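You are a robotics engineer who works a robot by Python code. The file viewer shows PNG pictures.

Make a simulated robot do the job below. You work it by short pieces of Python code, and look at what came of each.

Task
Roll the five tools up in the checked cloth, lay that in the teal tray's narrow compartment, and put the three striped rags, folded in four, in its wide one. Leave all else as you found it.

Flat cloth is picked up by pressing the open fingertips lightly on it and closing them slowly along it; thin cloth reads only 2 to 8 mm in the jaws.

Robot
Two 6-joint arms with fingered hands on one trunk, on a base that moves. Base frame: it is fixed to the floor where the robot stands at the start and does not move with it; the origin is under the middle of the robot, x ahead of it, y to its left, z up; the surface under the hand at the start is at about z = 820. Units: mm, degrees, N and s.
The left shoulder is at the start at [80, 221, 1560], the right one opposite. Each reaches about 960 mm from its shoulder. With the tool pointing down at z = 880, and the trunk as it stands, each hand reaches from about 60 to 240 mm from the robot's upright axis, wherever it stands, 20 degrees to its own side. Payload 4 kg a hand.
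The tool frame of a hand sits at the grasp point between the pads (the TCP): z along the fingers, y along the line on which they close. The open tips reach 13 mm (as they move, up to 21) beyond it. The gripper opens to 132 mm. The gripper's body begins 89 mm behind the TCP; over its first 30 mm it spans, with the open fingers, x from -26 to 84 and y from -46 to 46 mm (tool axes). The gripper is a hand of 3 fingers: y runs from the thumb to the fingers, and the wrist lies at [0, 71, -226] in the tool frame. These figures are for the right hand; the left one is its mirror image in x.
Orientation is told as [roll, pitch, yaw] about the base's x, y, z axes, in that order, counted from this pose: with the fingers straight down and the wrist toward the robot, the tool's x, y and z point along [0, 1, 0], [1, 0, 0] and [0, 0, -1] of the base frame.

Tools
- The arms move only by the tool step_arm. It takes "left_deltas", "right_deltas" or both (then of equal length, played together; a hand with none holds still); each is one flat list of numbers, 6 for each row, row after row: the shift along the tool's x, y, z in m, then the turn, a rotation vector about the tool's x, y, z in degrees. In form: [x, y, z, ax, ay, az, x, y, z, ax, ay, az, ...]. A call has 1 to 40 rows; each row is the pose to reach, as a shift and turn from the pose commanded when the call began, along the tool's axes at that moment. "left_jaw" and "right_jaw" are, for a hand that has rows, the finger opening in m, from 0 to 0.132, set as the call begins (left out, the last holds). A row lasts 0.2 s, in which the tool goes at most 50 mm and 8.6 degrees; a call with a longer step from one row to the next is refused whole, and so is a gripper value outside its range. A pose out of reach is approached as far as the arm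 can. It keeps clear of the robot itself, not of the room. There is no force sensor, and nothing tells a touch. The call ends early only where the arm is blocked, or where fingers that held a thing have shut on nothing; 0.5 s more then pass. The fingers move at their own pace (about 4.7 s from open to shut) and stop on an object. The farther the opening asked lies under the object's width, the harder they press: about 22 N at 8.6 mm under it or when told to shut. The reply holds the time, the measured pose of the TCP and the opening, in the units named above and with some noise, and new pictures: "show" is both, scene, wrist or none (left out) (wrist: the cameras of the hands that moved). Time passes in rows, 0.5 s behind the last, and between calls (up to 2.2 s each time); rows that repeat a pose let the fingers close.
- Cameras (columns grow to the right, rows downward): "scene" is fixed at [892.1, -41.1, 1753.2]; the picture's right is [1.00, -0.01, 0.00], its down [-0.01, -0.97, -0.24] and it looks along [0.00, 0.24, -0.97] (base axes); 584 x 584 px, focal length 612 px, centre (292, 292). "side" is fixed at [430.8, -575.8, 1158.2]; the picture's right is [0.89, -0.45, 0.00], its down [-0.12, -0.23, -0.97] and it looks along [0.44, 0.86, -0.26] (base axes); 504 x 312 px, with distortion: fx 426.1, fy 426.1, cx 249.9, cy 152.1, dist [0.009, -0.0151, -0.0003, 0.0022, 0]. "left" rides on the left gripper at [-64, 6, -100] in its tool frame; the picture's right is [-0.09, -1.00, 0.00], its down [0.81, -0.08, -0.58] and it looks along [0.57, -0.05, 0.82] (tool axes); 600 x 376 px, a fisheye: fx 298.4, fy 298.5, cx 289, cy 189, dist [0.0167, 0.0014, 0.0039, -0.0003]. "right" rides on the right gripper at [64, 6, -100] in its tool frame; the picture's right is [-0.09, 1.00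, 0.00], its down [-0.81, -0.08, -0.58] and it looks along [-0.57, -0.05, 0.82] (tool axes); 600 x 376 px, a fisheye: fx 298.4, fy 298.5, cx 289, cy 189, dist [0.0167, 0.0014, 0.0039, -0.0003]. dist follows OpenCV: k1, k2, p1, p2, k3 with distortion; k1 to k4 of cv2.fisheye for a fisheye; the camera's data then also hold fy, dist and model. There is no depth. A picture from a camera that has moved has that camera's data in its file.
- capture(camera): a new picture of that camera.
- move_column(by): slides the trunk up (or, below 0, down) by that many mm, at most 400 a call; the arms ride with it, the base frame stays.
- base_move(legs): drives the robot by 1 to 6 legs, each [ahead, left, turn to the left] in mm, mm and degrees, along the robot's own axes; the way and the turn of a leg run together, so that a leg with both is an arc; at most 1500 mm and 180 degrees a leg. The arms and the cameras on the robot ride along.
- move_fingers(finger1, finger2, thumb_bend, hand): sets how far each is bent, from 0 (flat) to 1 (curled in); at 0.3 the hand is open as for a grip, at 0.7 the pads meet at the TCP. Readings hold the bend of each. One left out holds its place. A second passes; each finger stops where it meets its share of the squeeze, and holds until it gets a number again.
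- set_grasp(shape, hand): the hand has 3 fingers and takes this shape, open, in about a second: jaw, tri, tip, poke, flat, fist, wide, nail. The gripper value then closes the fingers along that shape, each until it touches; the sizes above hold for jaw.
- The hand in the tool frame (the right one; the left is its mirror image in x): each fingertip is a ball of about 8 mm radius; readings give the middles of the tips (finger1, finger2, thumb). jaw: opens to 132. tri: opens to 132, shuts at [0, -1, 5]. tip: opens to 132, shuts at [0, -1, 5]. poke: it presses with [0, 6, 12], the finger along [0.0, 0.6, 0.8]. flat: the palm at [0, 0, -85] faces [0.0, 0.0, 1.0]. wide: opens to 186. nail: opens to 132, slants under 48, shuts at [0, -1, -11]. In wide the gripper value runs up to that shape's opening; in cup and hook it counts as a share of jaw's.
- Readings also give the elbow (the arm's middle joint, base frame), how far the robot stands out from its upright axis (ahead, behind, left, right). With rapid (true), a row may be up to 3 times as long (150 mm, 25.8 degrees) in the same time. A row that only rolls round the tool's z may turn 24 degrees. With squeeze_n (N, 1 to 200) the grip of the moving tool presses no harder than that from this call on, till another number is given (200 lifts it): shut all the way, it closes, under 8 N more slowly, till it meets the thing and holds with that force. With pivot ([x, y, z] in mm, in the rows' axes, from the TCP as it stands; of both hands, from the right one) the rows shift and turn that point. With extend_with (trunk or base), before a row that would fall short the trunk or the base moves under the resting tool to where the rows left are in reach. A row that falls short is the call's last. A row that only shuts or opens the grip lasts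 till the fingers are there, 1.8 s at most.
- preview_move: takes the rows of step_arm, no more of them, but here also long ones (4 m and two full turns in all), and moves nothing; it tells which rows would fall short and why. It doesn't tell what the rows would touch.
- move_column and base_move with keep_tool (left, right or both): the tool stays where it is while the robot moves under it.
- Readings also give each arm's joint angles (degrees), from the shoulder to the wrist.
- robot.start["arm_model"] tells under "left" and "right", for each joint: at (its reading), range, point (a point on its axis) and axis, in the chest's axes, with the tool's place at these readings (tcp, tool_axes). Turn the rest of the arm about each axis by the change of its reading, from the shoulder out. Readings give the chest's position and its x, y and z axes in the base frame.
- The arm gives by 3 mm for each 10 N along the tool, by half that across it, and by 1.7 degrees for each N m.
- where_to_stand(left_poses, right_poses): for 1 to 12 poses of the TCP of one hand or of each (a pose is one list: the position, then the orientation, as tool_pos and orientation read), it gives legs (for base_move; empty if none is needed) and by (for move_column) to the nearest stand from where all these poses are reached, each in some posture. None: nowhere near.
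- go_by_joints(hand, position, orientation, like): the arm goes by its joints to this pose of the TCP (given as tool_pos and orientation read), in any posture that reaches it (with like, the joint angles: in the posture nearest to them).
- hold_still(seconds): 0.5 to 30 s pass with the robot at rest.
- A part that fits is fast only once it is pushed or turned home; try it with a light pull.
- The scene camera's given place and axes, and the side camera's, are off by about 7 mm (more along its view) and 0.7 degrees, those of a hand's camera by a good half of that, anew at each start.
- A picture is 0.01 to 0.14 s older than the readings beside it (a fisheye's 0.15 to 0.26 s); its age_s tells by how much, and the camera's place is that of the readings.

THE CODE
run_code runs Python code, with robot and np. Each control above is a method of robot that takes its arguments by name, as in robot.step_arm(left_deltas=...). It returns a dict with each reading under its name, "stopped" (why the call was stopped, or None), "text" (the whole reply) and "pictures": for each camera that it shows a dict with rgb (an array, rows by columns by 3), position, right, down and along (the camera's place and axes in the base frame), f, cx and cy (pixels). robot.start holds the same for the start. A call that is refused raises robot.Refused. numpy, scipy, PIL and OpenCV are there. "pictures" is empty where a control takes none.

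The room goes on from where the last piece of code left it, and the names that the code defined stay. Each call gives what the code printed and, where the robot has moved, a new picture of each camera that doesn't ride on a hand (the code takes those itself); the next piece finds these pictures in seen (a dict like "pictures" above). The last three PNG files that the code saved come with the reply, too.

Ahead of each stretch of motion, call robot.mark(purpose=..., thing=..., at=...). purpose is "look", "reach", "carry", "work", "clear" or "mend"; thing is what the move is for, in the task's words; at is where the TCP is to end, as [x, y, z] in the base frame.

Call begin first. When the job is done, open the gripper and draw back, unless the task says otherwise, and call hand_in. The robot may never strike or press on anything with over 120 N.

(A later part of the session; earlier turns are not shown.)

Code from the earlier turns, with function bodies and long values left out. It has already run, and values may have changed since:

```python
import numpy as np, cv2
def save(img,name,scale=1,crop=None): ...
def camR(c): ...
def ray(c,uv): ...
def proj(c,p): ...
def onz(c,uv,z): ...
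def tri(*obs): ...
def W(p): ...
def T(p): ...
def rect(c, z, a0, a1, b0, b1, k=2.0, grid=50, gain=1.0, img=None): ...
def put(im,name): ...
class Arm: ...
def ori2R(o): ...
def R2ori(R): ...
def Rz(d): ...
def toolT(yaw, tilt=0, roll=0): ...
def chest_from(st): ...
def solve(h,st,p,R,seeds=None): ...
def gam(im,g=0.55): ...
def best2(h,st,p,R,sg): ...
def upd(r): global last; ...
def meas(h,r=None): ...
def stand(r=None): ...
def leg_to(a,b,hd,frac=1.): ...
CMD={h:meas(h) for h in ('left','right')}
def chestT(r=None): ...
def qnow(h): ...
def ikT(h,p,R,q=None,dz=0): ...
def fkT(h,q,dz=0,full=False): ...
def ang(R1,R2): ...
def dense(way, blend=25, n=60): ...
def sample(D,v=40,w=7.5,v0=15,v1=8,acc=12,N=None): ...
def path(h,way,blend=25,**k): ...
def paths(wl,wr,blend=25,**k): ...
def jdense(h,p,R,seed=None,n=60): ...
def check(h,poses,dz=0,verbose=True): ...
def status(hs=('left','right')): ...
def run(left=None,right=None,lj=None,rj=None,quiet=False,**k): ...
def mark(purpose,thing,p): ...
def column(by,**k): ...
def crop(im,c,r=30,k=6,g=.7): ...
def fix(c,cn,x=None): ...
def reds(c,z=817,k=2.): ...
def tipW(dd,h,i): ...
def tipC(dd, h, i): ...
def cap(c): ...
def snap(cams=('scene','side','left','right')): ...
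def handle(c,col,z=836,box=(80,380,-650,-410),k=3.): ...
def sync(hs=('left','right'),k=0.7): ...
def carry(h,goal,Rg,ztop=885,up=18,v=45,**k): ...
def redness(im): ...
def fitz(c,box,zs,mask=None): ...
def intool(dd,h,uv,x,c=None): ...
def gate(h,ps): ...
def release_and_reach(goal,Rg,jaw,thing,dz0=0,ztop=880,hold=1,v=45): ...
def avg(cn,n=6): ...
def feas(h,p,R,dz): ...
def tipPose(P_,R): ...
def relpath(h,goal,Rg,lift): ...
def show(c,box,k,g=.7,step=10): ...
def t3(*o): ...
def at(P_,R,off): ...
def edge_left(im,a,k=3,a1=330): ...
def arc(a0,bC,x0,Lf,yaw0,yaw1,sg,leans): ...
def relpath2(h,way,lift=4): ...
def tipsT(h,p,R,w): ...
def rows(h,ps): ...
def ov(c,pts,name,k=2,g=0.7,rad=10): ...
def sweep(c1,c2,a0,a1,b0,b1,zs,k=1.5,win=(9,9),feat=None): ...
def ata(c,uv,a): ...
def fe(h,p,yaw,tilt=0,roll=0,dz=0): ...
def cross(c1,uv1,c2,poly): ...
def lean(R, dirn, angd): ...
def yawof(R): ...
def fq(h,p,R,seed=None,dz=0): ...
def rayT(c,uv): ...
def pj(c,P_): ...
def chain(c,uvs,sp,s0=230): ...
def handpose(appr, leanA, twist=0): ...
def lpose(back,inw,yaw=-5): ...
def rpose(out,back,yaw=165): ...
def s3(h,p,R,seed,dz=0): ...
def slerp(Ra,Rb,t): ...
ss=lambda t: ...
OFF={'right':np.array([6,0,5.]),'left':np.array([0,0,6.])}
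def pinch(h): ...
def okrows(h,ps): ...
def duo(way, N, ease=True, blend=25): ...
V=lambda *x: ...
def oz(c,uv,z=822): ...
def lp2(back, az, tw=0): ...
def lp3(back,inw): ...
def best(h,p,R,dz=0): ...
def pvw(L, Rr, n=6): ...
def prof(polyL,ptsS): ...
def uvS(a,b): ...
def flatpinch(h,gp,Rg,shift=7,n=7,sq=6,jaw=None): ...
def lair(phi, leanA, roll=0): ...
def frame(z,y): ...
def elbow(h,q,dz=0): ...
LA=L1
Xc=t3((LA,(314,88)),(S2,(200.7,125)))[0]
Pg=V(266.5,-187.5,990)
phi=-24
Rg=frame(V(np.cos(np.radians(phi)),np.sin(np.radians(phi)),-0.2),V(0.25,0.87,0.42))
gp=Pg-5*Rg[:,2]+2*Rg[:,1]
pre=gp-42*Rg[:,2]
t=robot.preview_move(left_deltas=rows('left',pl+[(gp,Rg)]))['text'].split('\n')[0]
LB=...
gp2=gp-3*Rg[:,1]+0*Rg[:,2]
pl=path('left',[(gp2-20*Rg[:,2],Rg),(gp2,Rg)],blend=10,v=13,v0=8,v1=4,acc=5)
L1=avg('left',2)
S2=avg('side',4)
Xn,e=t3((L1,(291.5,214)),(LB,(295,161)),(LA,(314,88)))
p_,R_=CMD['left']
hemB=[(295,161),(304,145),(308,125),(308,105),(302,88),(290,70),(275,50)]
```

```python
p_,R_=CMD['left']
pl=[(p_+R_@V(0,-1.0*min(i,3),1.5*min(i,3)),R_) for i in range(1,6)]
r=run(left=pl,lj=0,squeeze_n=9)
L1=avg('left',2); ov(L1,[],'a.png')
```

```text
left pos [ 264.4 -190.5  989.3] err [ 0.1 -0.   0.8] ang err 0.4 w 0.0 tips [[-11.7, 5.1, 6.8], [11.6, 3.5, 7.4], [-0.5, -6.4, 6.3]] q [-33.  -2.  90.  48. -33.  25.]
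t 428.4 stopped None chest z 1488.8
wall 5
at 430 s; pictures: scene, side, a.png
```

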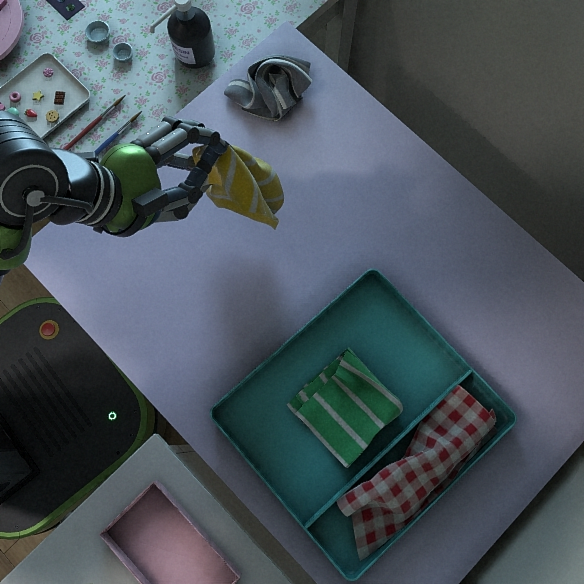

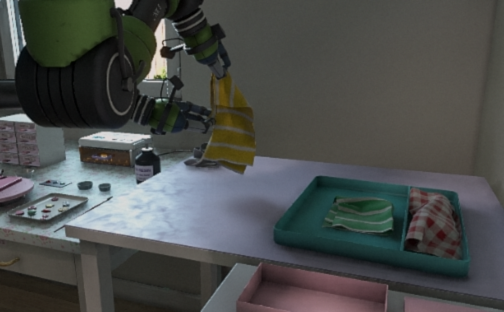

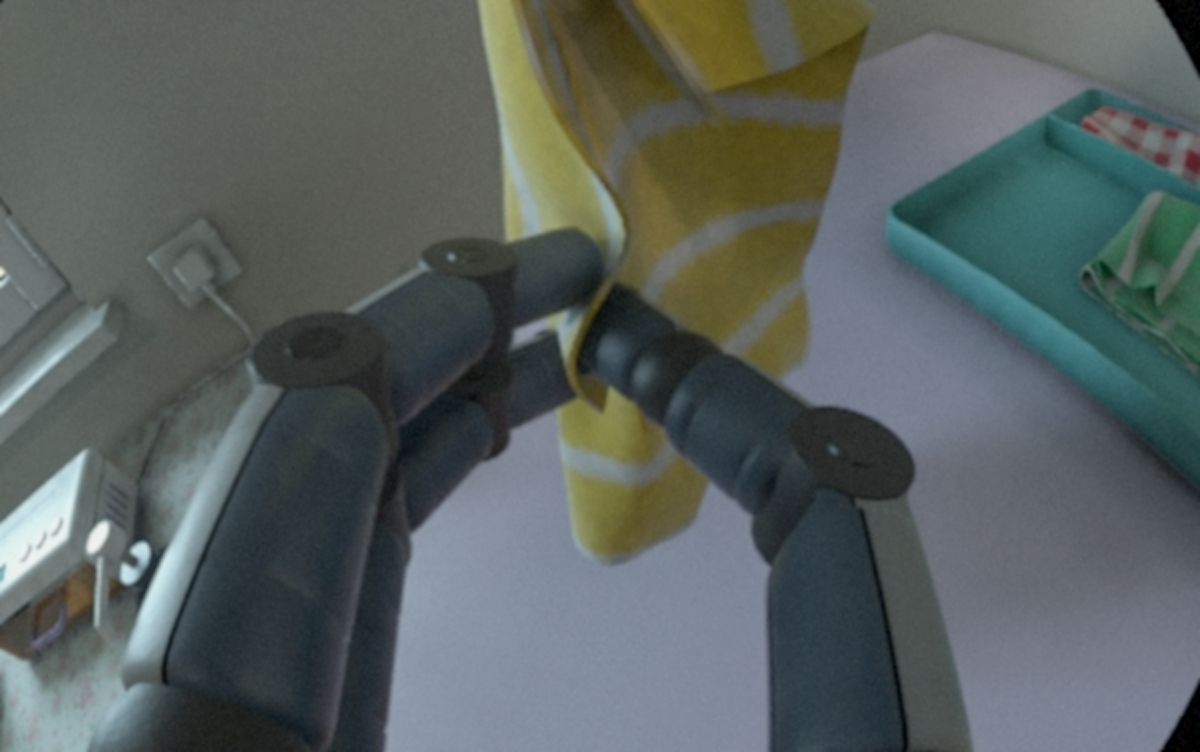

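```python
OFF['left']=V(0,0,6)
def rair(phi,leanA): return lean(toolT(phi-90),phi+180,leanA)
RLh=lean(toolT(12),160,52); RRm=lean(toolT(-8),205,66)
R0l=CMD['left'][1]; R0r=CMD['right'][1]
way=[(V(272,-232,1090),slerp(R0r,RRm,0.4),V(255,-112,1030),slerp(R0l,RLh,0.45)),(V(258,-222,1050),RRm,V(242,-112,1146),RLh)]
pl,pr=duo(way,14,blend=30)
print([round(np.linalg.norm((a[0]+a[1]@OFF['left'])-(b[0]+b[1]@OFF['right']))) for a,b in zip(pl,pr)])
t=robot.preview_move(left_deltas=rows('left',pl),right_deltas=rows('right',pr))['text'].split('\n')[0]; print(t)
RRa=rair(50,82); pRa=V(165,-270,985)
print(s3('right',pRa,RRa,[0,-10,90,-80,-87,5]))
if t.startswith('every'):
    mark('work','yellow striped rag',pl[-1][0])
    r=run(left=pl,right=pr)
    L1=avg('left',2); R1=avg('right',2); S2=avg('side',4)
    ov(R1,[],'b.png'); put(show(S2,(130,30,280,200),6,0.6,10),'c.png')
```

```text
(np.float64(19.0), np.float64(4.4)) (np.float64(12.3), np.float64(9.8))
left rows 14 min margin 3 err 0.0 q end [ -28.   10.  123.   17. -112.   45.] elbow min 91 j6 -112..-36
right rows 14 min margin 15 err 0.0 q end [  8.  -3. 113.  35. -97.  -9.] elbow min 113 j6 -100..-97
[115, 113, 113, 114, 119, 123, 121, 116, 116, 120, 126, 134, 141, 147]
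every row is in reach
77/75/-115/-12!
Traceback (most recent call last):
  File "code228", line 14, in <module>
    r=run(left=pl,right=pr)
  File "code14", line 83, in run
    r=upd(robot.step_arm(**a,**k))
          ~~~~~~~~~~~~~~^^^^^^^^^
Refused: row 7 steps farther than a row can; nothing moved
at 430 s; pictures: scene, side
```

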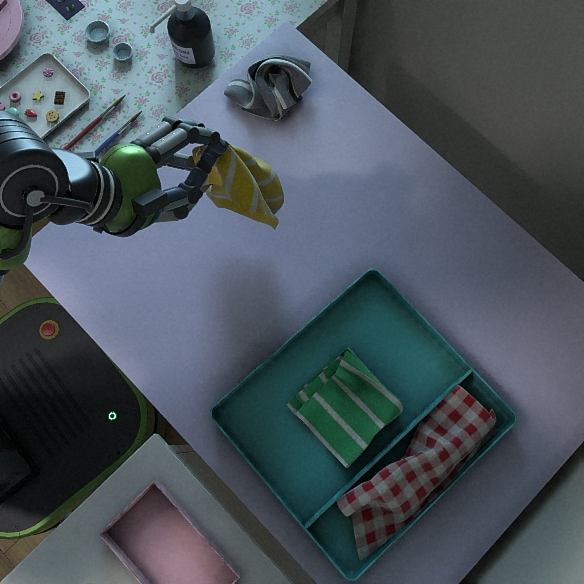

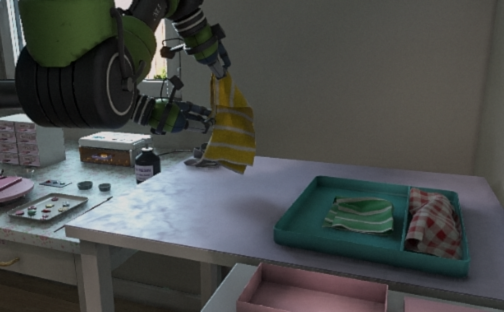

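```python
def bez(P,t):
    P=[np.array(p,float) for p in P]
    while len(P)>1: P=[a+(b-a)*t for a,b in zip(P[:-1],P[1:])]
    return P[0]
def smooth(h,Pts,Rend,N,ease=0.7):
    R0=CMD[h][1]; P=[pinch(h)]+list(Pts); out=[]
    for i in range(1,N+1):
        t=i/N; s=ease*ss(t)+(1-ease)*t
        out.append(at(bez(P,s),slerp(R0,Rend,s),OFF[h]))
    return out
def both(pl,pr,show_d=True):
    n=max(len(pl),len(pr)); pl=pl+[pl[-1]]*(n-len(pl)); pr=pr+[pr[-1]]*(n-len(pr))
    print(n,okrows('left',pl),okrows('right',pr)); gate('left',pl); gate('right',pr)
    if show_d: print([round(np.linalg.norm((a[0]+a[1]@OFF['left'])-(b[0]+b[1]@OFF['right']))) for a,b in zip(pl,pr)])
    t=robot.preview_move(left_deltas=rows('left',pl),right_deltas=rows('right',pr))['text'].split('\n')[0]; print(t)
    assert t.startswith('every')
    return pl,pr
RLh=lean(toolT(4),160,58)
pl=smooth('left',[V(255,-95,1010),V(245,-108,1146)],RLh,13)
pr=smooth('right',[V(275,-240,1092),V(256,-215,1046)],RRm,13)
pl,pr=both(pl,pr)
print([ (phi,s3('right',(130,-215,975),rair(phi,80),[0,-10,90,-80,-87,5])) for phi in (10,20,30)])
r=run(left=pl,right=pr)
L1=avg('left',2); R1=avg('right',2); S2=avg('side',4)
ov(R1,[],'b.png'); put(show(S2,(130,30,280,200),6,0.6,10),'c.png')
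```

```text
13 (np.float64(20.3), np.float64(4.8)) (np.float64(8.1), np.float64(5.5))
left rows 13 min margin 7 err 0.0 q end [ -30.    7.  125.   10. -108.   36.] elbow min 91 j6 -108..-35
right rows 13 min margin 15 err 0.0 q end [  7.  -4. 113.  35. -96.  -9.] elbow min 113 j6 -100..-96
[117, 117, 117, 117, 117, 116, 115, 116, 118, 124, 132, 141, 147]
every row is in reach
[(10, '103/87/-71/-7'), (20, '100/83/-87/-7'), (30, '97/80/-100/-7')]
left pos [ 240.1 -105.2 1150. ] err [-0.2  1.1  0.8] ang err 0.3 w 0.0 tips [[-11.7, 1.6, 5.6], [11.6, 3.0, 6.1], [0.5, -6.3, 5.1]] q [ -30.    7.  126.   10. -108.   36.]
right pos [ 251.5 -223.3 1045.8] err [-1.3 -1.3  0.8] ang err 0.3 w 0.0 tips [[12.0, 3.3, 5.2], [-12.1, 2.9, 5.1], [0.4, -3.7, 2.3]] q [  8.  -5. 114.  35. -96.  -9.]
t 432.7 stopped None chest z 1488.8
wall 12
at 438 s; pictures: scene, side, b.png, c.png
```

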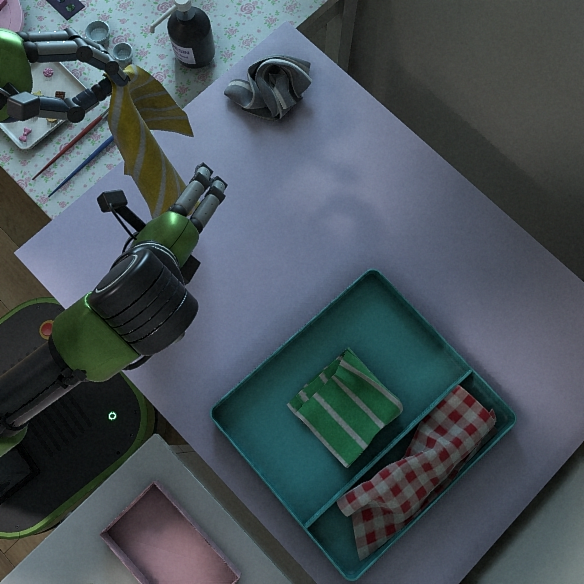

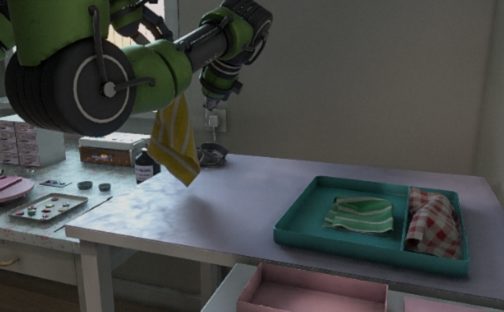

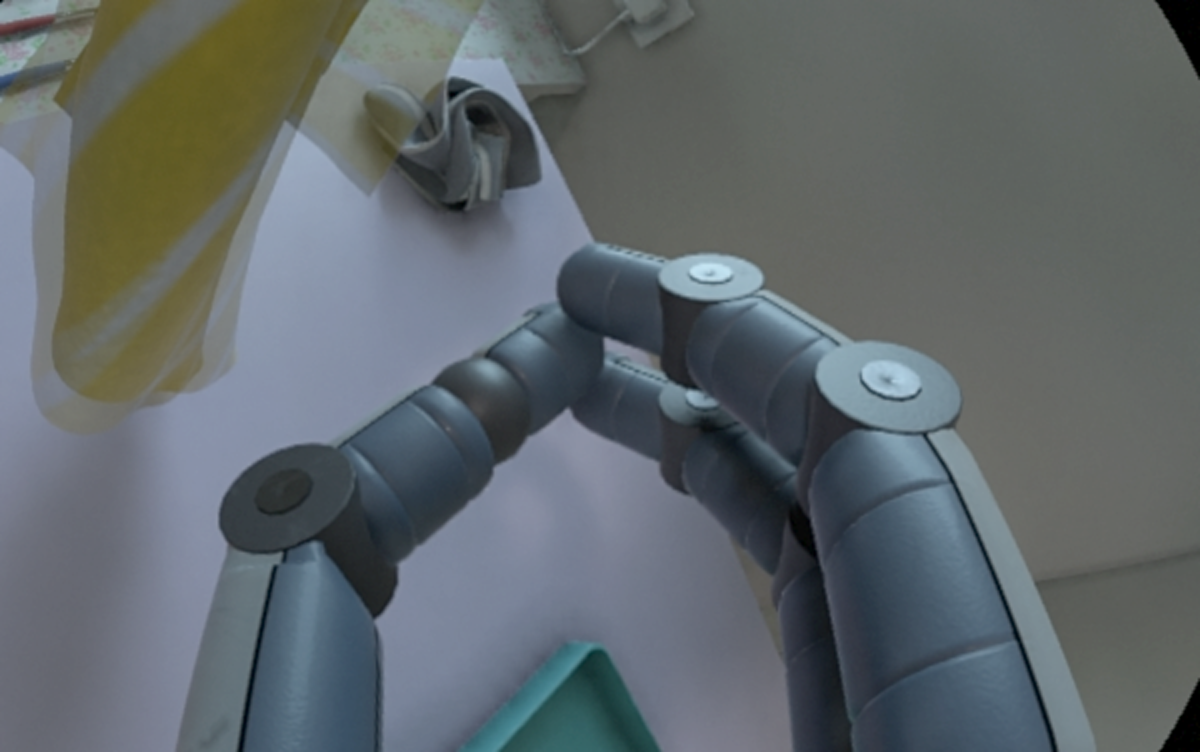

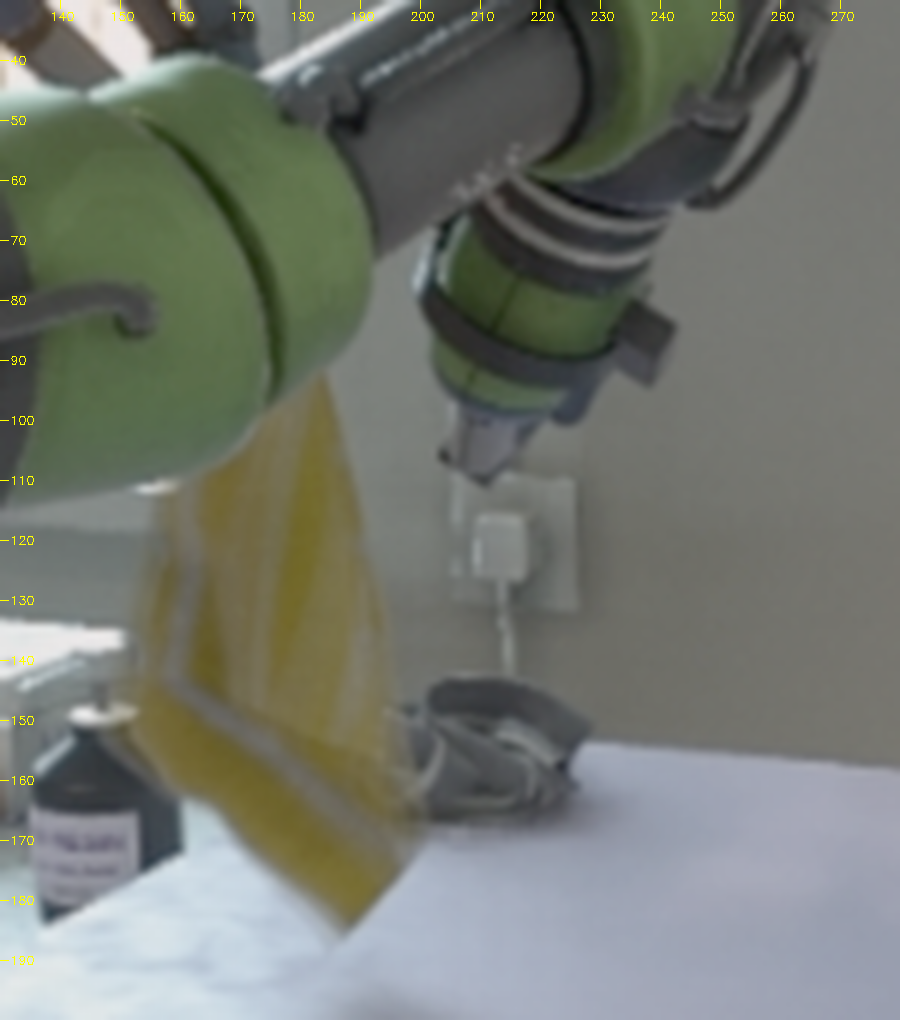

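```python
OFF['right']=V(0,0,6)
RRa=rair(28,82); pRa=V(135,-225,985)
pr=smooth('right',[V(190,-250,1020),pRa],RRa,12); print(okrows('right',pr)); gate('right',pr)
t=robot.preview_move(right_deltas=rows('right',pr))['text'].split('\n')[0]; print(t)
mark('reach','yellow striped rag',pRa)
r=run(right=pr,rj=32)
R1=avg('right',3); S2=avg('side',5); S1=avg('scene',4); L1=avg('left',2)
ov(R1,[],'a.png'); put(show(S1,(90,50,230,240),5.5,0.7,10),'b.png'); put(show(S2,(130,30,230,200),6,0.6,10),'c.png')
```

```text
(np.float64(15.4), np.float64(6.5))
right rows 12 min margin 14 err 0.0 q end [  29.  -19.   97.   81. -101.   -8.] elbow min 97 j6 -101..-96
every row is in reach
right pos [ 129.3 -228.9  986.2] err [-0.4 -1.2  0.4] ang err 0.2 w 31.6 tips [[11.6, 23.8, 5.4], [-11.7, 23.8, 5.4], [-0.4, -25.2, 4.4]] q [  30.  -19.   98.   81. -102.   -8.]
t 443.8 stopped None chest z 1488.8
wall 9
at 444 s; pictures: scene, side, a.png, b.png, c.png
```

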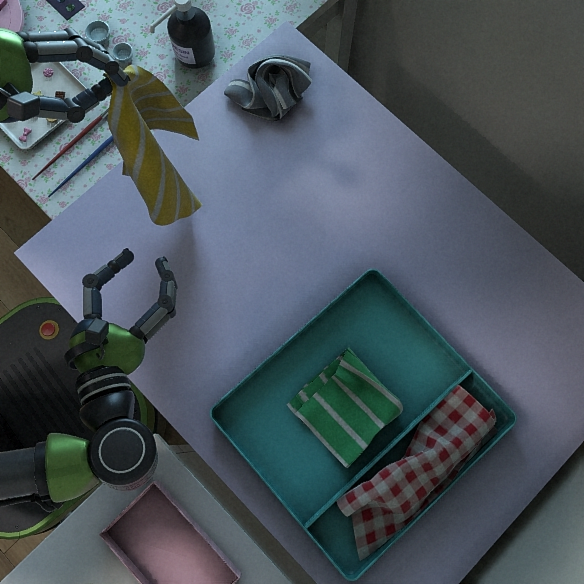

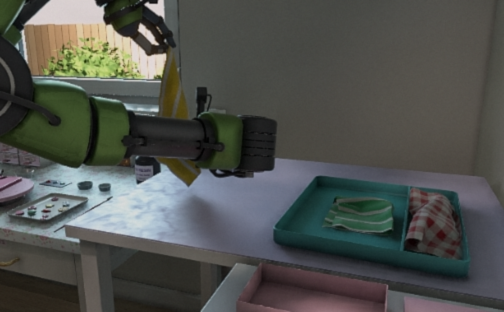

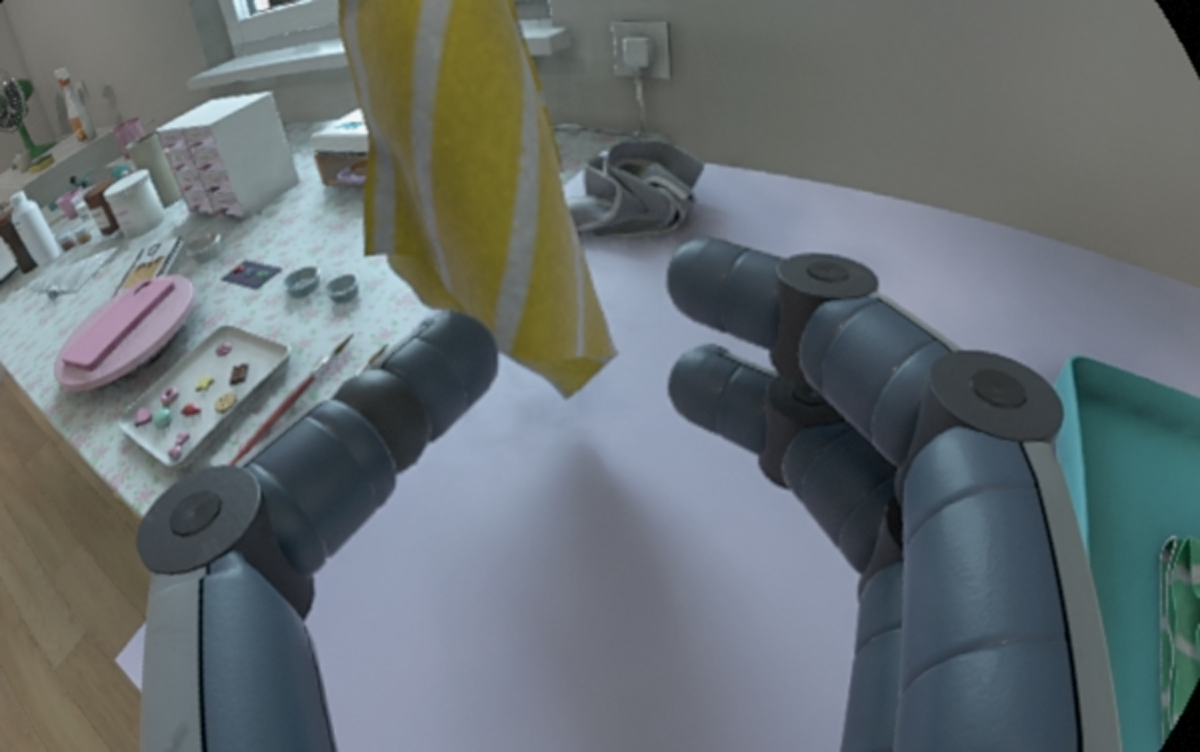

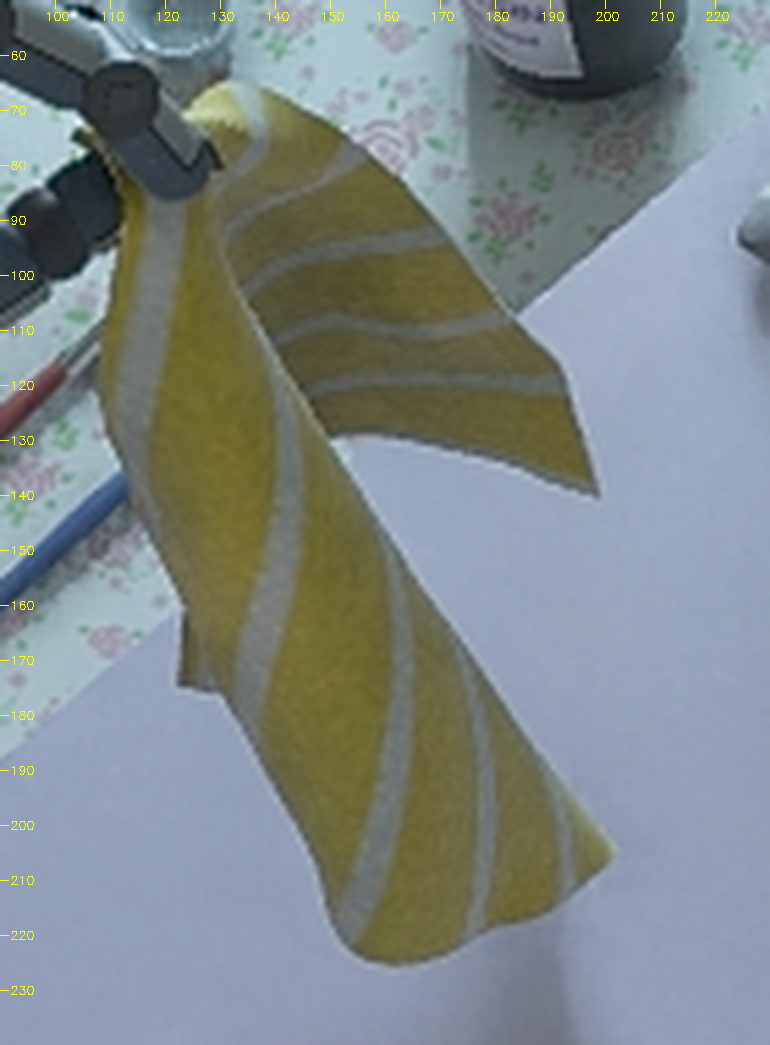

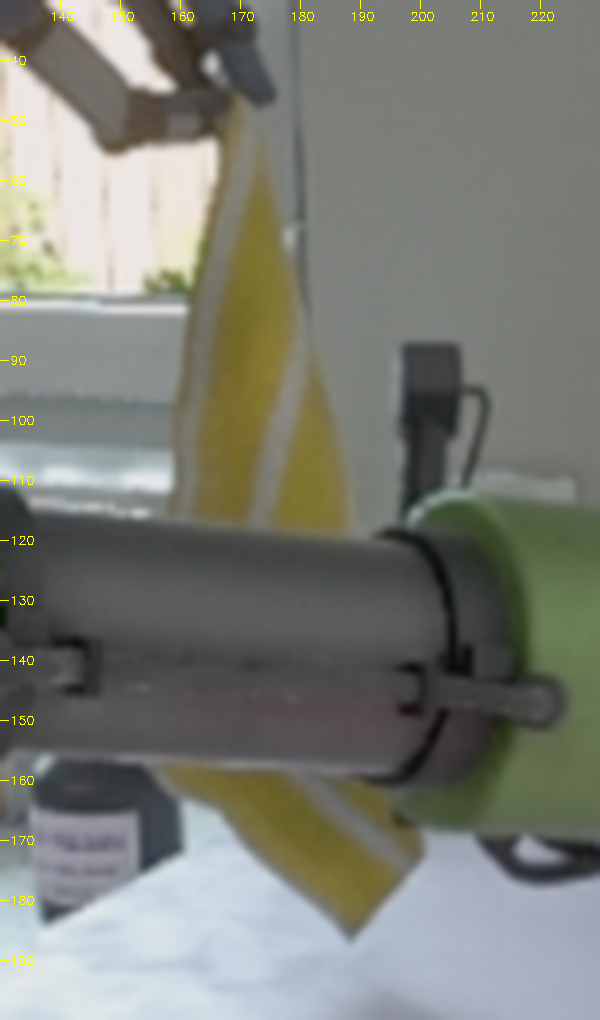

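```python
R1=avg('right',5); S1=avg('scene',5)
print('Y',t3((R1,(182.5,127)),(S1,(122.5,175))))
edgeS=[(122.5,175),(130,176),(140,195),(150,218),(160,225),(176,220),(190,215),(202,205)]
for uv in [(194,128),(200,140),(212,153),(250,176)]: print(uv,cross(R1,uv,S1,edgeS))
hemS=[(122.5,175),(123.5,162),(116,143),(108,120),(110,95)]
for uv in [(183,100),(183,70),(176,40),(170,5)]: print('hem',uv,cross(R1,uv,S1,hemS))
print('bottom',t3((R1,(284,199)),(S2,(189,186))),t3((R1,(308,177)),(S1,(202,205))))
print(pinch('left'))
put(show(R1,(160,0,320,210),5,0.7,10),'a.png')
```

```text
Y (array([193.5, -92.9, 944.3]), [1.3, 1.3])
(194, 128) (array([ 198.7, -102.2,  941.6]), 0.0)
(200, 140) (array([ 197. , -106.9,  931.8]), 0.0)
(212, 153) (array([ 192.9, -121. ,  924.8]), 0.0)
(250, 176) (array([ 181.3, -164.6,  923.6]), 0.1)
hem (183, 100) (array([ 190.5, -107.7,  972.1]), 1.2)
hem (183, 70) (array([ 187.6, -121. ,  997.6]), 0.7)
hem (176, 40) (array([ 201.9, -106.3, 1014.4]), 0.1)
hem (170, 5) (array([ 204.3, -106.2, 1039.7]), 0.1)
bottom (array([ 243.2, -148.3,  836.1]), [0.7, 0.7]) (array([ 255.8, -171.6,  864. ]), [0.7, 0.7])
[ 245. -108. 1146.]
at 444 s; pictures: a.png
```

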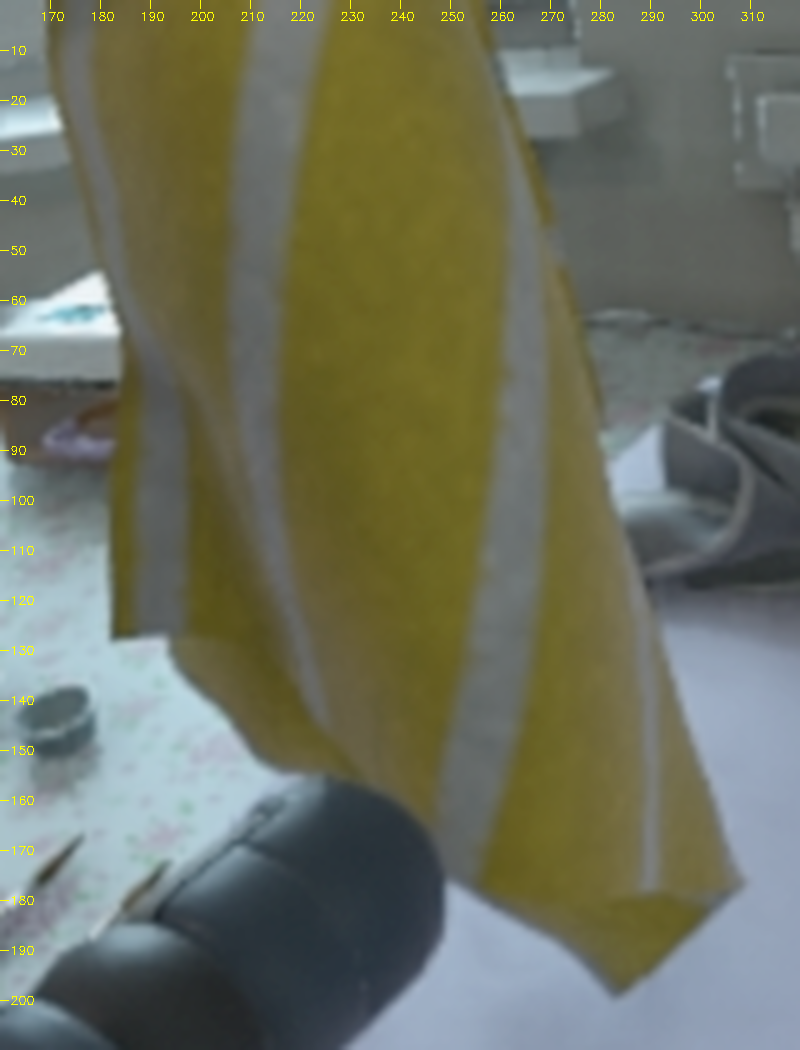

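```python
RLh2=lean(toolT(80),175,28)
pl=smooth('left',[V(266,-125,1160)],RLh2,15); print(okrows('left',pl)); gate('left',pl)
t=robot.preview_move(left_deltas=rows('left',pl))['text'].split('\n')[0]; print(t)
mark('work','yellow striped rag',pl[-1][0])
r=run(left=pl)
R1=avg('right',3); S2=avg('side',5); S1=avg('scene',4); L1=avg('left',2)
ov(R1,[],'a.png'); put(show(S1,(100,40,250,240),5.2,0.7,10),'b.png'); ov(L1,[],'c.png')
```

```text
(np.float64(3.0), np.float64(7.0))
left rows 15 min margin 7 err 0.0 q end [-27.  20. 115.  26. -96. 114.] elbow min 115 j6 -108..-96
every row is in reach
left pos [ 263.1 -123.6 1165.7] err [-0.1  1.2  0.4] ang err 0.2 w 0.0 tips [[-11.9, 3.2, 6.0], [12.5, 2.4, 6.4], [0.5, -5.5, 5.4]] q [-27.  20. 116.  26. -96. 114.]
t 448.1 stopped None chest z 1488.8
wall 13
at 452 s; pictures: scene, side, a.png, b.png, c.png
```

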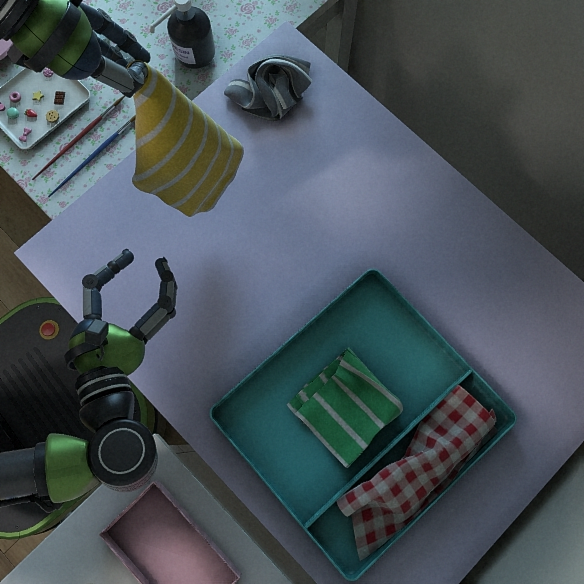

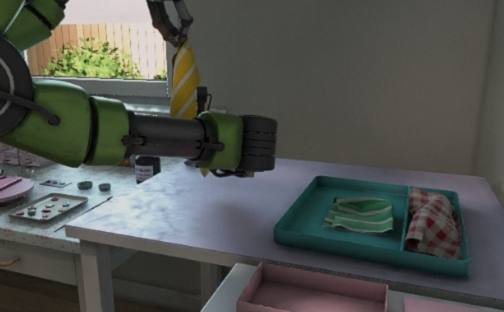

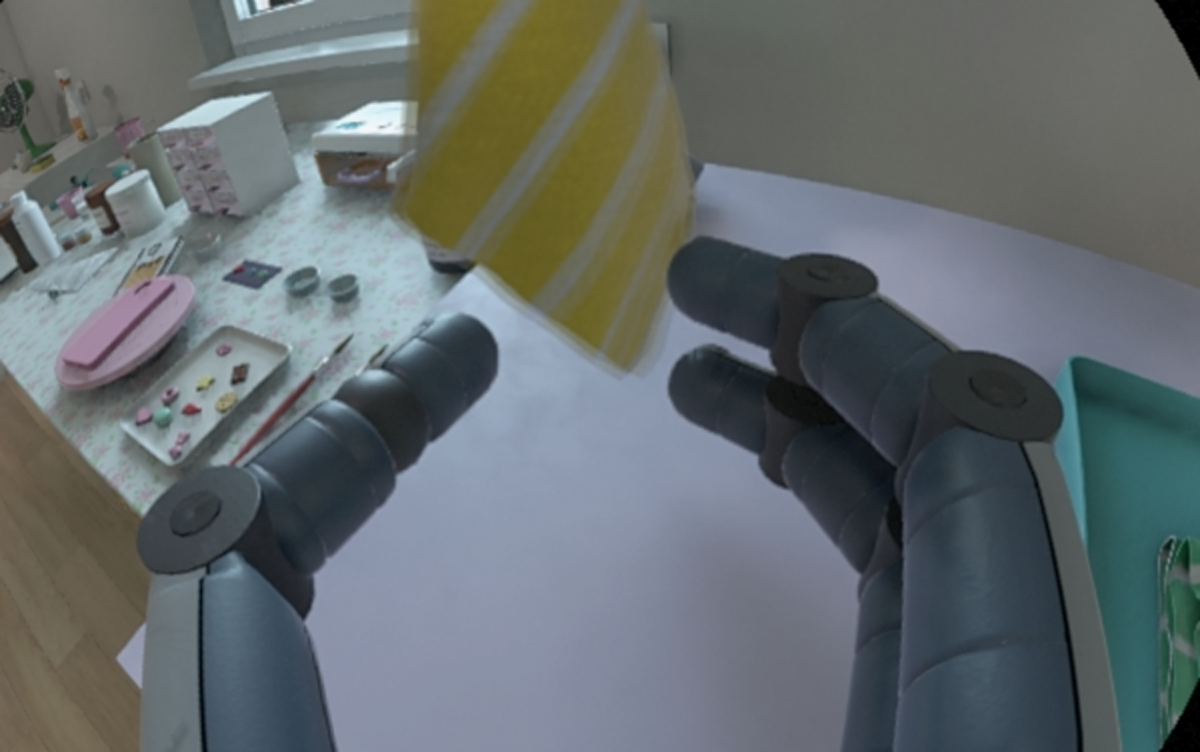

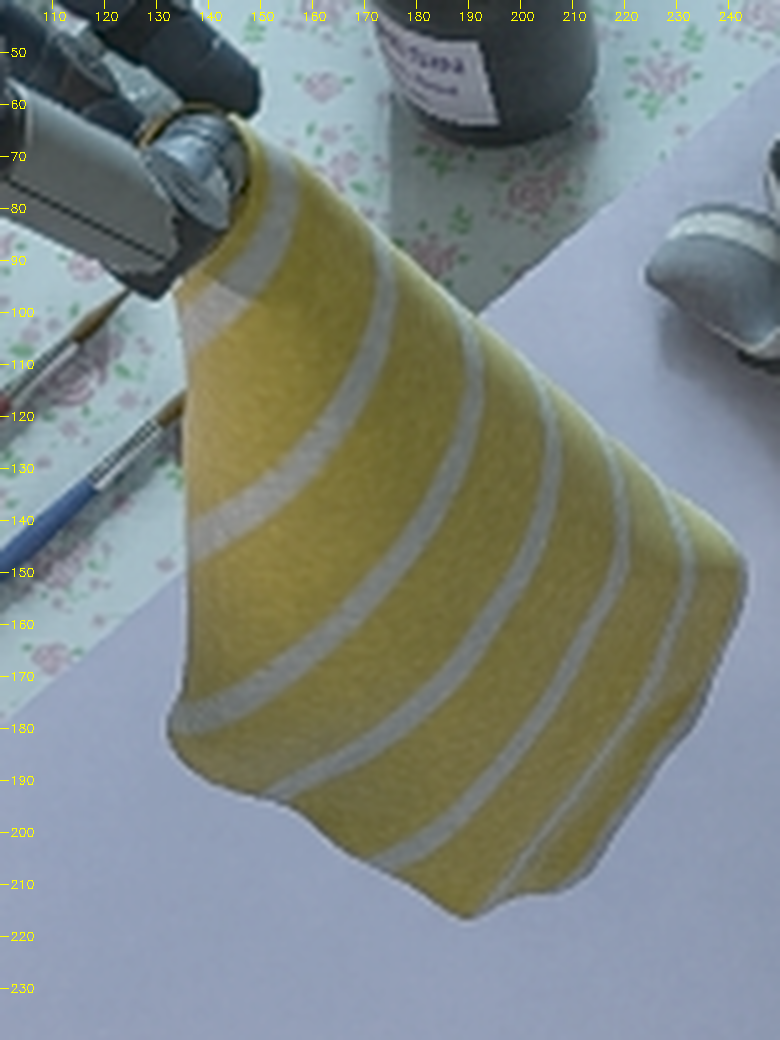

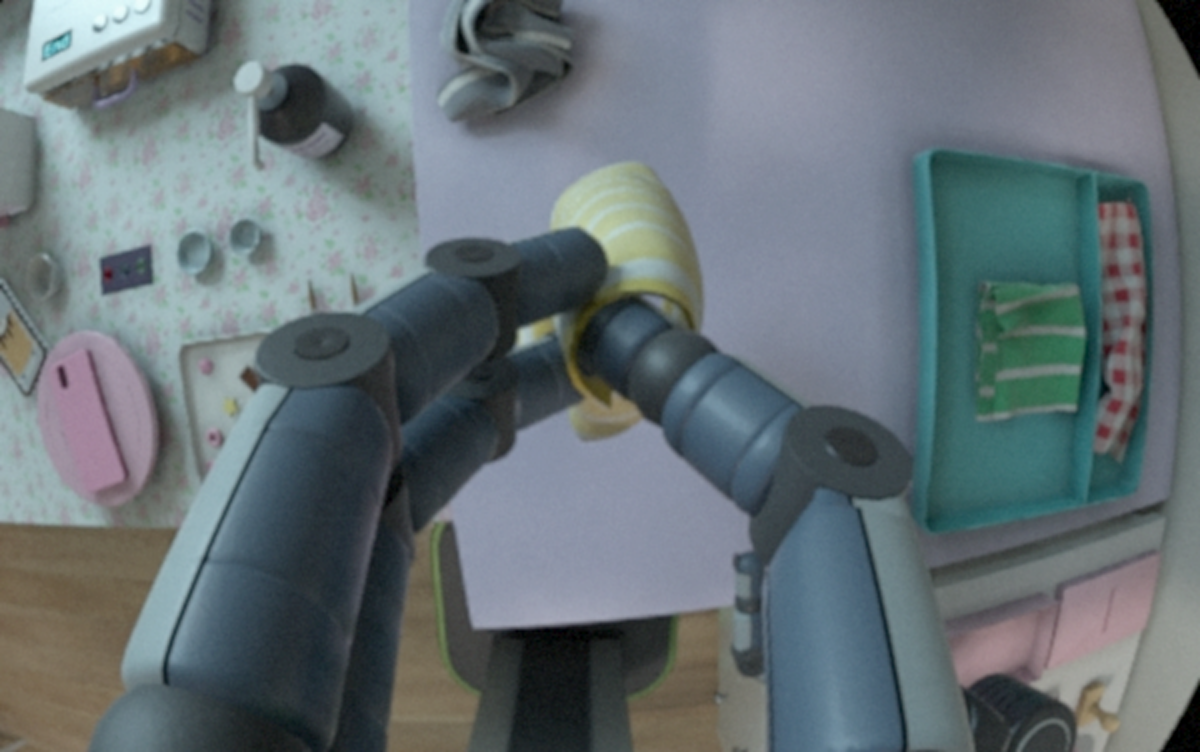

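```python
R1=avg('right',3); S2=avg('side',5); S1=avg('scene',4); L1=avg('left',3)
ov(R1,[],'a.png'); put(show(S1,(100,40,250,240),5.2,0.7,10),'b.png'); put(show(L1,(230,70,370,230),6,0.9,10),'c.png')
```

```text
at 452 s; pictures: a.png, b.png, c.png
```

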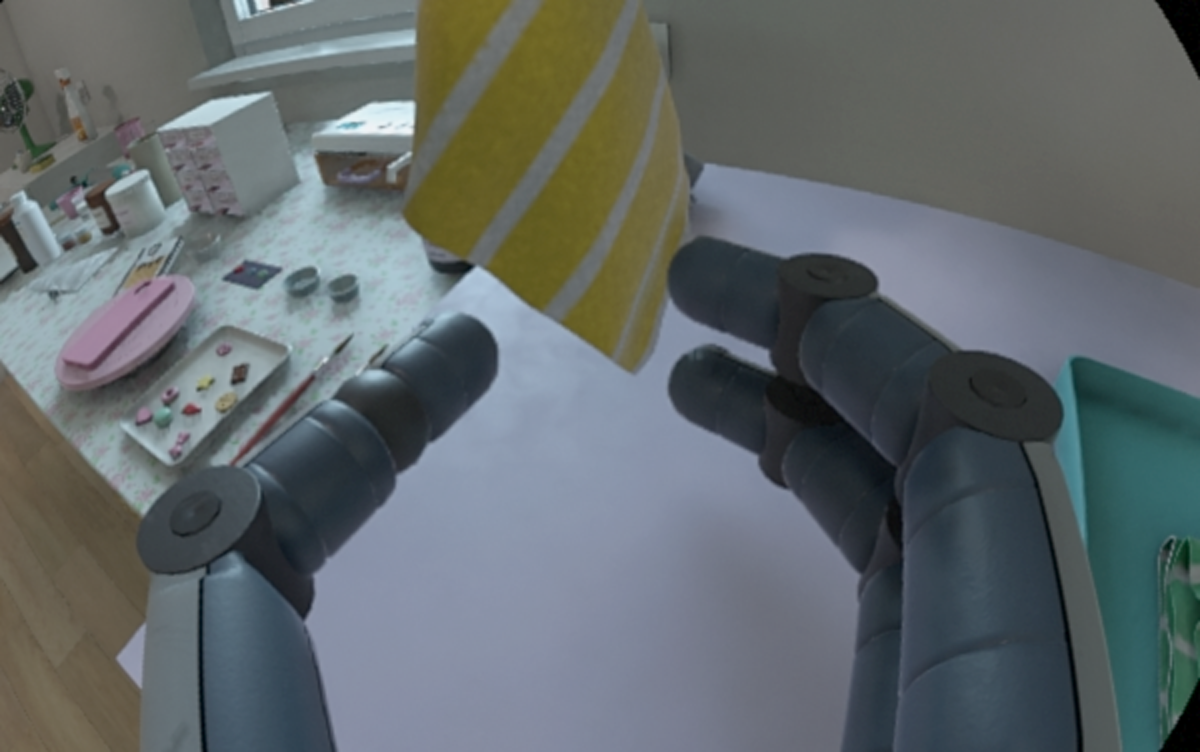

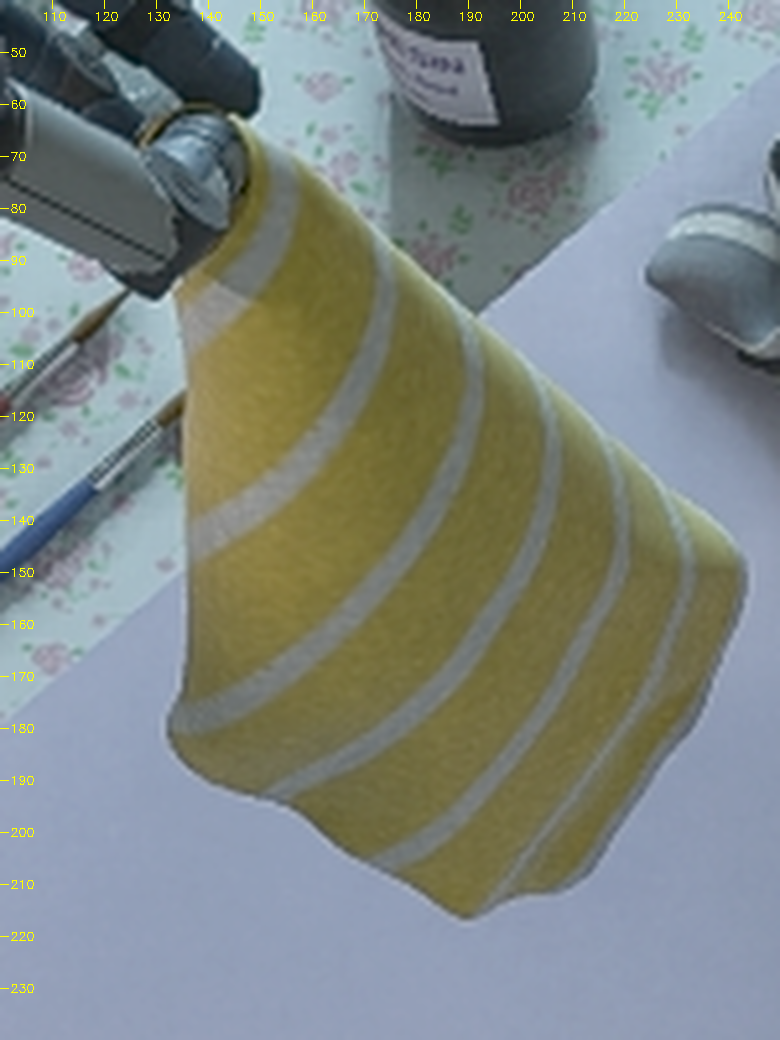

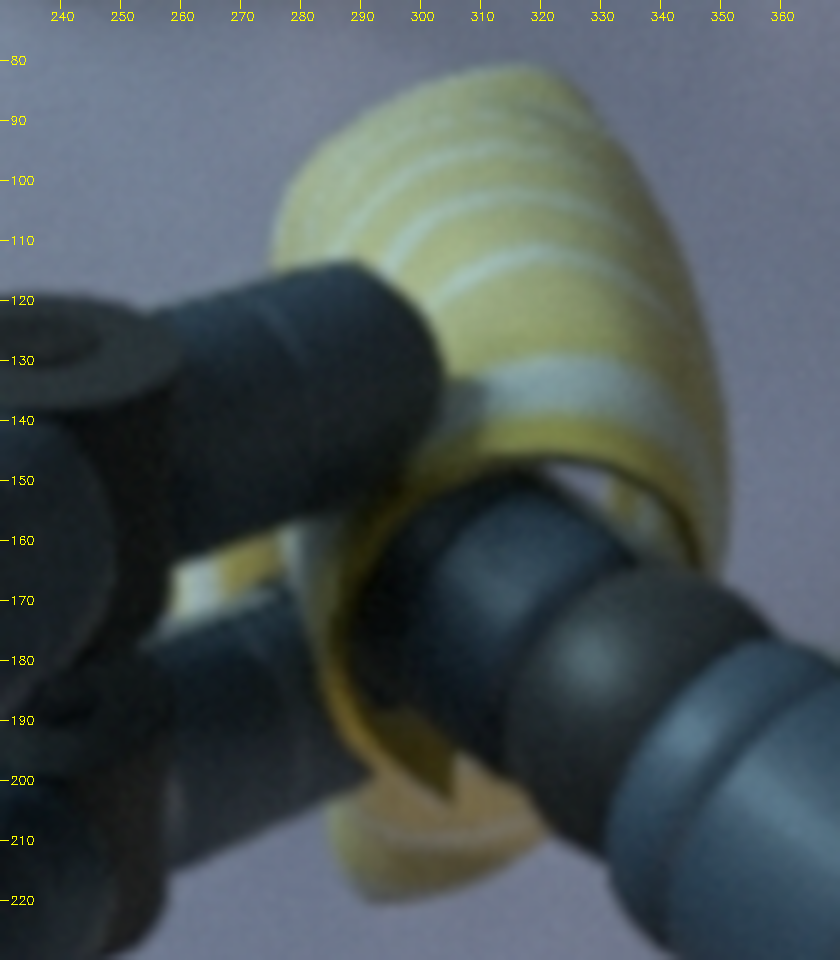

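```python
for p in ((270,-130,1160),(300,-120,1160)):
  for yaw in (-30,-45,-60,-75):
    out=[]
    for le,off in ((45,0),(55,-15),(60,-30)):
        R_=lean(toolT(yaw),yaw-90+off,le); g=R_.T@V(0,0,-1)
        out.append((le,off,s3('left',p,R_,[-40,0,120,-30,-100,yaw+20]),g.round(1).tolist()))
    print(p,yaw,out)
```

```text
(270, -130, 1160) -30 [(45, 0, '54/-45/-115/4!', [-0.7, 0.0, 0.7]), (55, -15, '66/-55/-115/5!', [-0.8, -0.2, 0.6]), (60, -30, '82/-56/-115/7!', [-0.7, -0.4, 0.5])]
(270, -130, 1160) -45 [(45, 0, '66/-61/-115/-19!', [-0.7, 0.0, 0.7]), (55, -15, '79/-64/-115/-13!', [-0.8, -0.2, 0.6]), (60, -30, '93/-58/-115/-7!', [-0.8, -0.4, 0.5])]
(270, -130, 1160) -60 [(45, 0, '79/-69/-115/-36!', [-0.7, -0.0, 0.7]), (55, -15, '91/-66/-115/-26!', [-0.8, -0.2, 0.6]), (60, -30, '103/-57/-115/-20!', [-0.7, -0.4, 0.5])]
(270, -130, 1160) -75 [(45, 0, '90/-70/-115/-48!', [-0.7, 0.0, 0.7]), (55, -15, '101/-64/-115/-37!', [-0.8, -0.2, 0.6]), (60, -30, '112/-51/-108/-32', [-0.8, -0.4, 0.5])]
(300, -120, 1160) -30 [(45, 0, '46/-42/-115/6!', [-0.7, 0.0, 0.7]), (55, -15, '62/-53/-115/6!', [-0.8, -0.2, 0.6]), (60, -30, '78/-55/-115/7!', [-0.7, -0.4, 0.5])]
(300, -120, 1160) -45 [(45, 0, '62/-59/-115/-18!', [-0.7, 0.0, 0.7]), (55, -15, '76/-62/-115/-13!', [-0.8, -0.2, 0.6]), (60, -30, '90/-57/-115/-8!', [-0.8, -0.4, 0.5])]
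(300, -120, 1160) -60 [(45, 0, '75/-67/-115/-35!', [-0.7, -0.0, 0.7]), (55, -15, '88/-64/-115/-26!', [-0.8, -0.2, 0.6]), (60, -30, '101/-55/-115/-21', [-0.7, -0.4, 0.5])]
(300, -120, 1160) -75 [(45, 0, '87/-68/-115/-48!', [-0.7, 0.0, 0.7]), (55, -15, '99/-62/-114/-38', [-0.8, -0.2, 0.6]), (60, -30, '109/-49/-105/-33', [-0.8, -0.4, 0.5])]
at 452 s; pictures: none, as the robot has not moved
```

```python
def gpose(az,g):
    # tool rotation with gravity g (tool axes) and tool z toward table azimuth az
    g=np.array(g,float); g/=np.linalg.norm(g)
    zh=V(0,0,1)-g*g[2]; zh/=np.linalg.norm(zh); up=-g; lf=np.cross(up,zh)
    A=np.column_stack([zh,lf,up]); a=np.radians(az)
    B=np.column_stack([V(np.cos(a),np.sin(a),0),V(-np.sin(a),np.cos(a),0),V(0,0,1)])
    return B@A.T
for dz in (0,88):
  for g in ((-0.4,-0.82,0.4),(-0.3,-0.92,0.25),(-0.55,-0.7,0.45),(-0.6,-0.75,0.2)):
    print(dz,g,[(az,s3('left',(270,-110,1160),gpose(az,g),[-40,0,120,-30,-100,10],dz)) for az in (-10,5,20)])
```

```text
0 (-0.4, -0.82, 0.4) [(-10, '116/-32/-110/3'), (5, '109/-38/-115/18!'), (20, '100/-40/-115/33!')]
0 (-0.3, -0.92, 0.25) [(-10, '118/-31/-98/14'), (5, '110/-38/-106/29'), (20, '100/-43/-114/43')]
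0 (-0.55, -0.7, 0.45) [(-10, '114/-40/-113/-9'), (5, '107/-44/-115/5!'), (20, '97/-45/-115/20!')]
0 (-0.6, -0.75, 0.2) [(-10, '114/-47/-97/2'), (5, '105/-53/-108/15'), (20, '94/-56/-115/27!')]
88 (-0.4, -0.82, 0.4) [(-10, '107/-30/-98/11'), (5, '100/-34/-106/27'), (20, '91/-35/-112/42')]
88 (-0.3, -0.92, 0.25) [(-10, '108/-31/-86/22'), (5, '100/-37/-95/38'), (20, '90/-40/-103/53')]
88 (-0.55, -0.7, 0.45) [(-10, '106/-37/-101/0'), (5, '98/-40/-110/15'), (20, '88/-39/-115/30!')]
88 (-0.6, -0.75, 0.2) [(-10, '104/-46/-87/13'), (5, '95/-50/-99/26'), (20, '83/-51/-110/39')]
at 452 s; pictures: none, as the robot has not moved
```

```python
RLh3=gpose(0,(-0.55,-0.78,0.28))
Rm=gpose(-12,(0.2,-0.8,0.5))
way=[at(V(268,-122,1160),Rm,OFF['left']),at(V(272,-120,1160),RLh3,OFF['left'])]
pl=path('left',way,blend=3,v=20,w=7,v0=8,v1=4,acc=4); print(len(pl),okrows('left',pl)); gate('left',pl)
t=robot.preview_move(left_deltas=rows('left',pl))['text'].split('\n')[0]; print(t)
if t.startswith('every'):
    mark('mend','yellow striped rag',pl[-1][0])
    r=run(left=pl)
    R1=avg('right',3); S2=avg('side',3); S1=avg('scene',4); L1=avg('left',2); R1=avg('right',2)
    ov(R1,[],'a.png'); put(show(S1,(100,40,250,240),5.2,0.7,10),'b.png'); ov(L1,[],'c.png')
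```

```text
22 (np.float64(0.5), np.float64(6.9))
left rows 22 min margin 2 err 0.0 q end [ -47.   13.  109.  -47. -109.   11.] elbow min 109 j6 -113..-97
every row is in reach
left pos [ 266.2 -119.2 1162.1] err [-0.   0.8  0.4] ang err 0.1 w 0.0 tips [[-12.9, 1.3, 5.9], [12.5, 2.4, 6.4], [0.5, -5.5, 5.4]] q [ -48.   12.  110.  -47. -109.   10.]
t 457.3 stopped None chest z 1488.8
wall 13
at 460 s; pictures: scene, side, a.png, b.png, c.png
```

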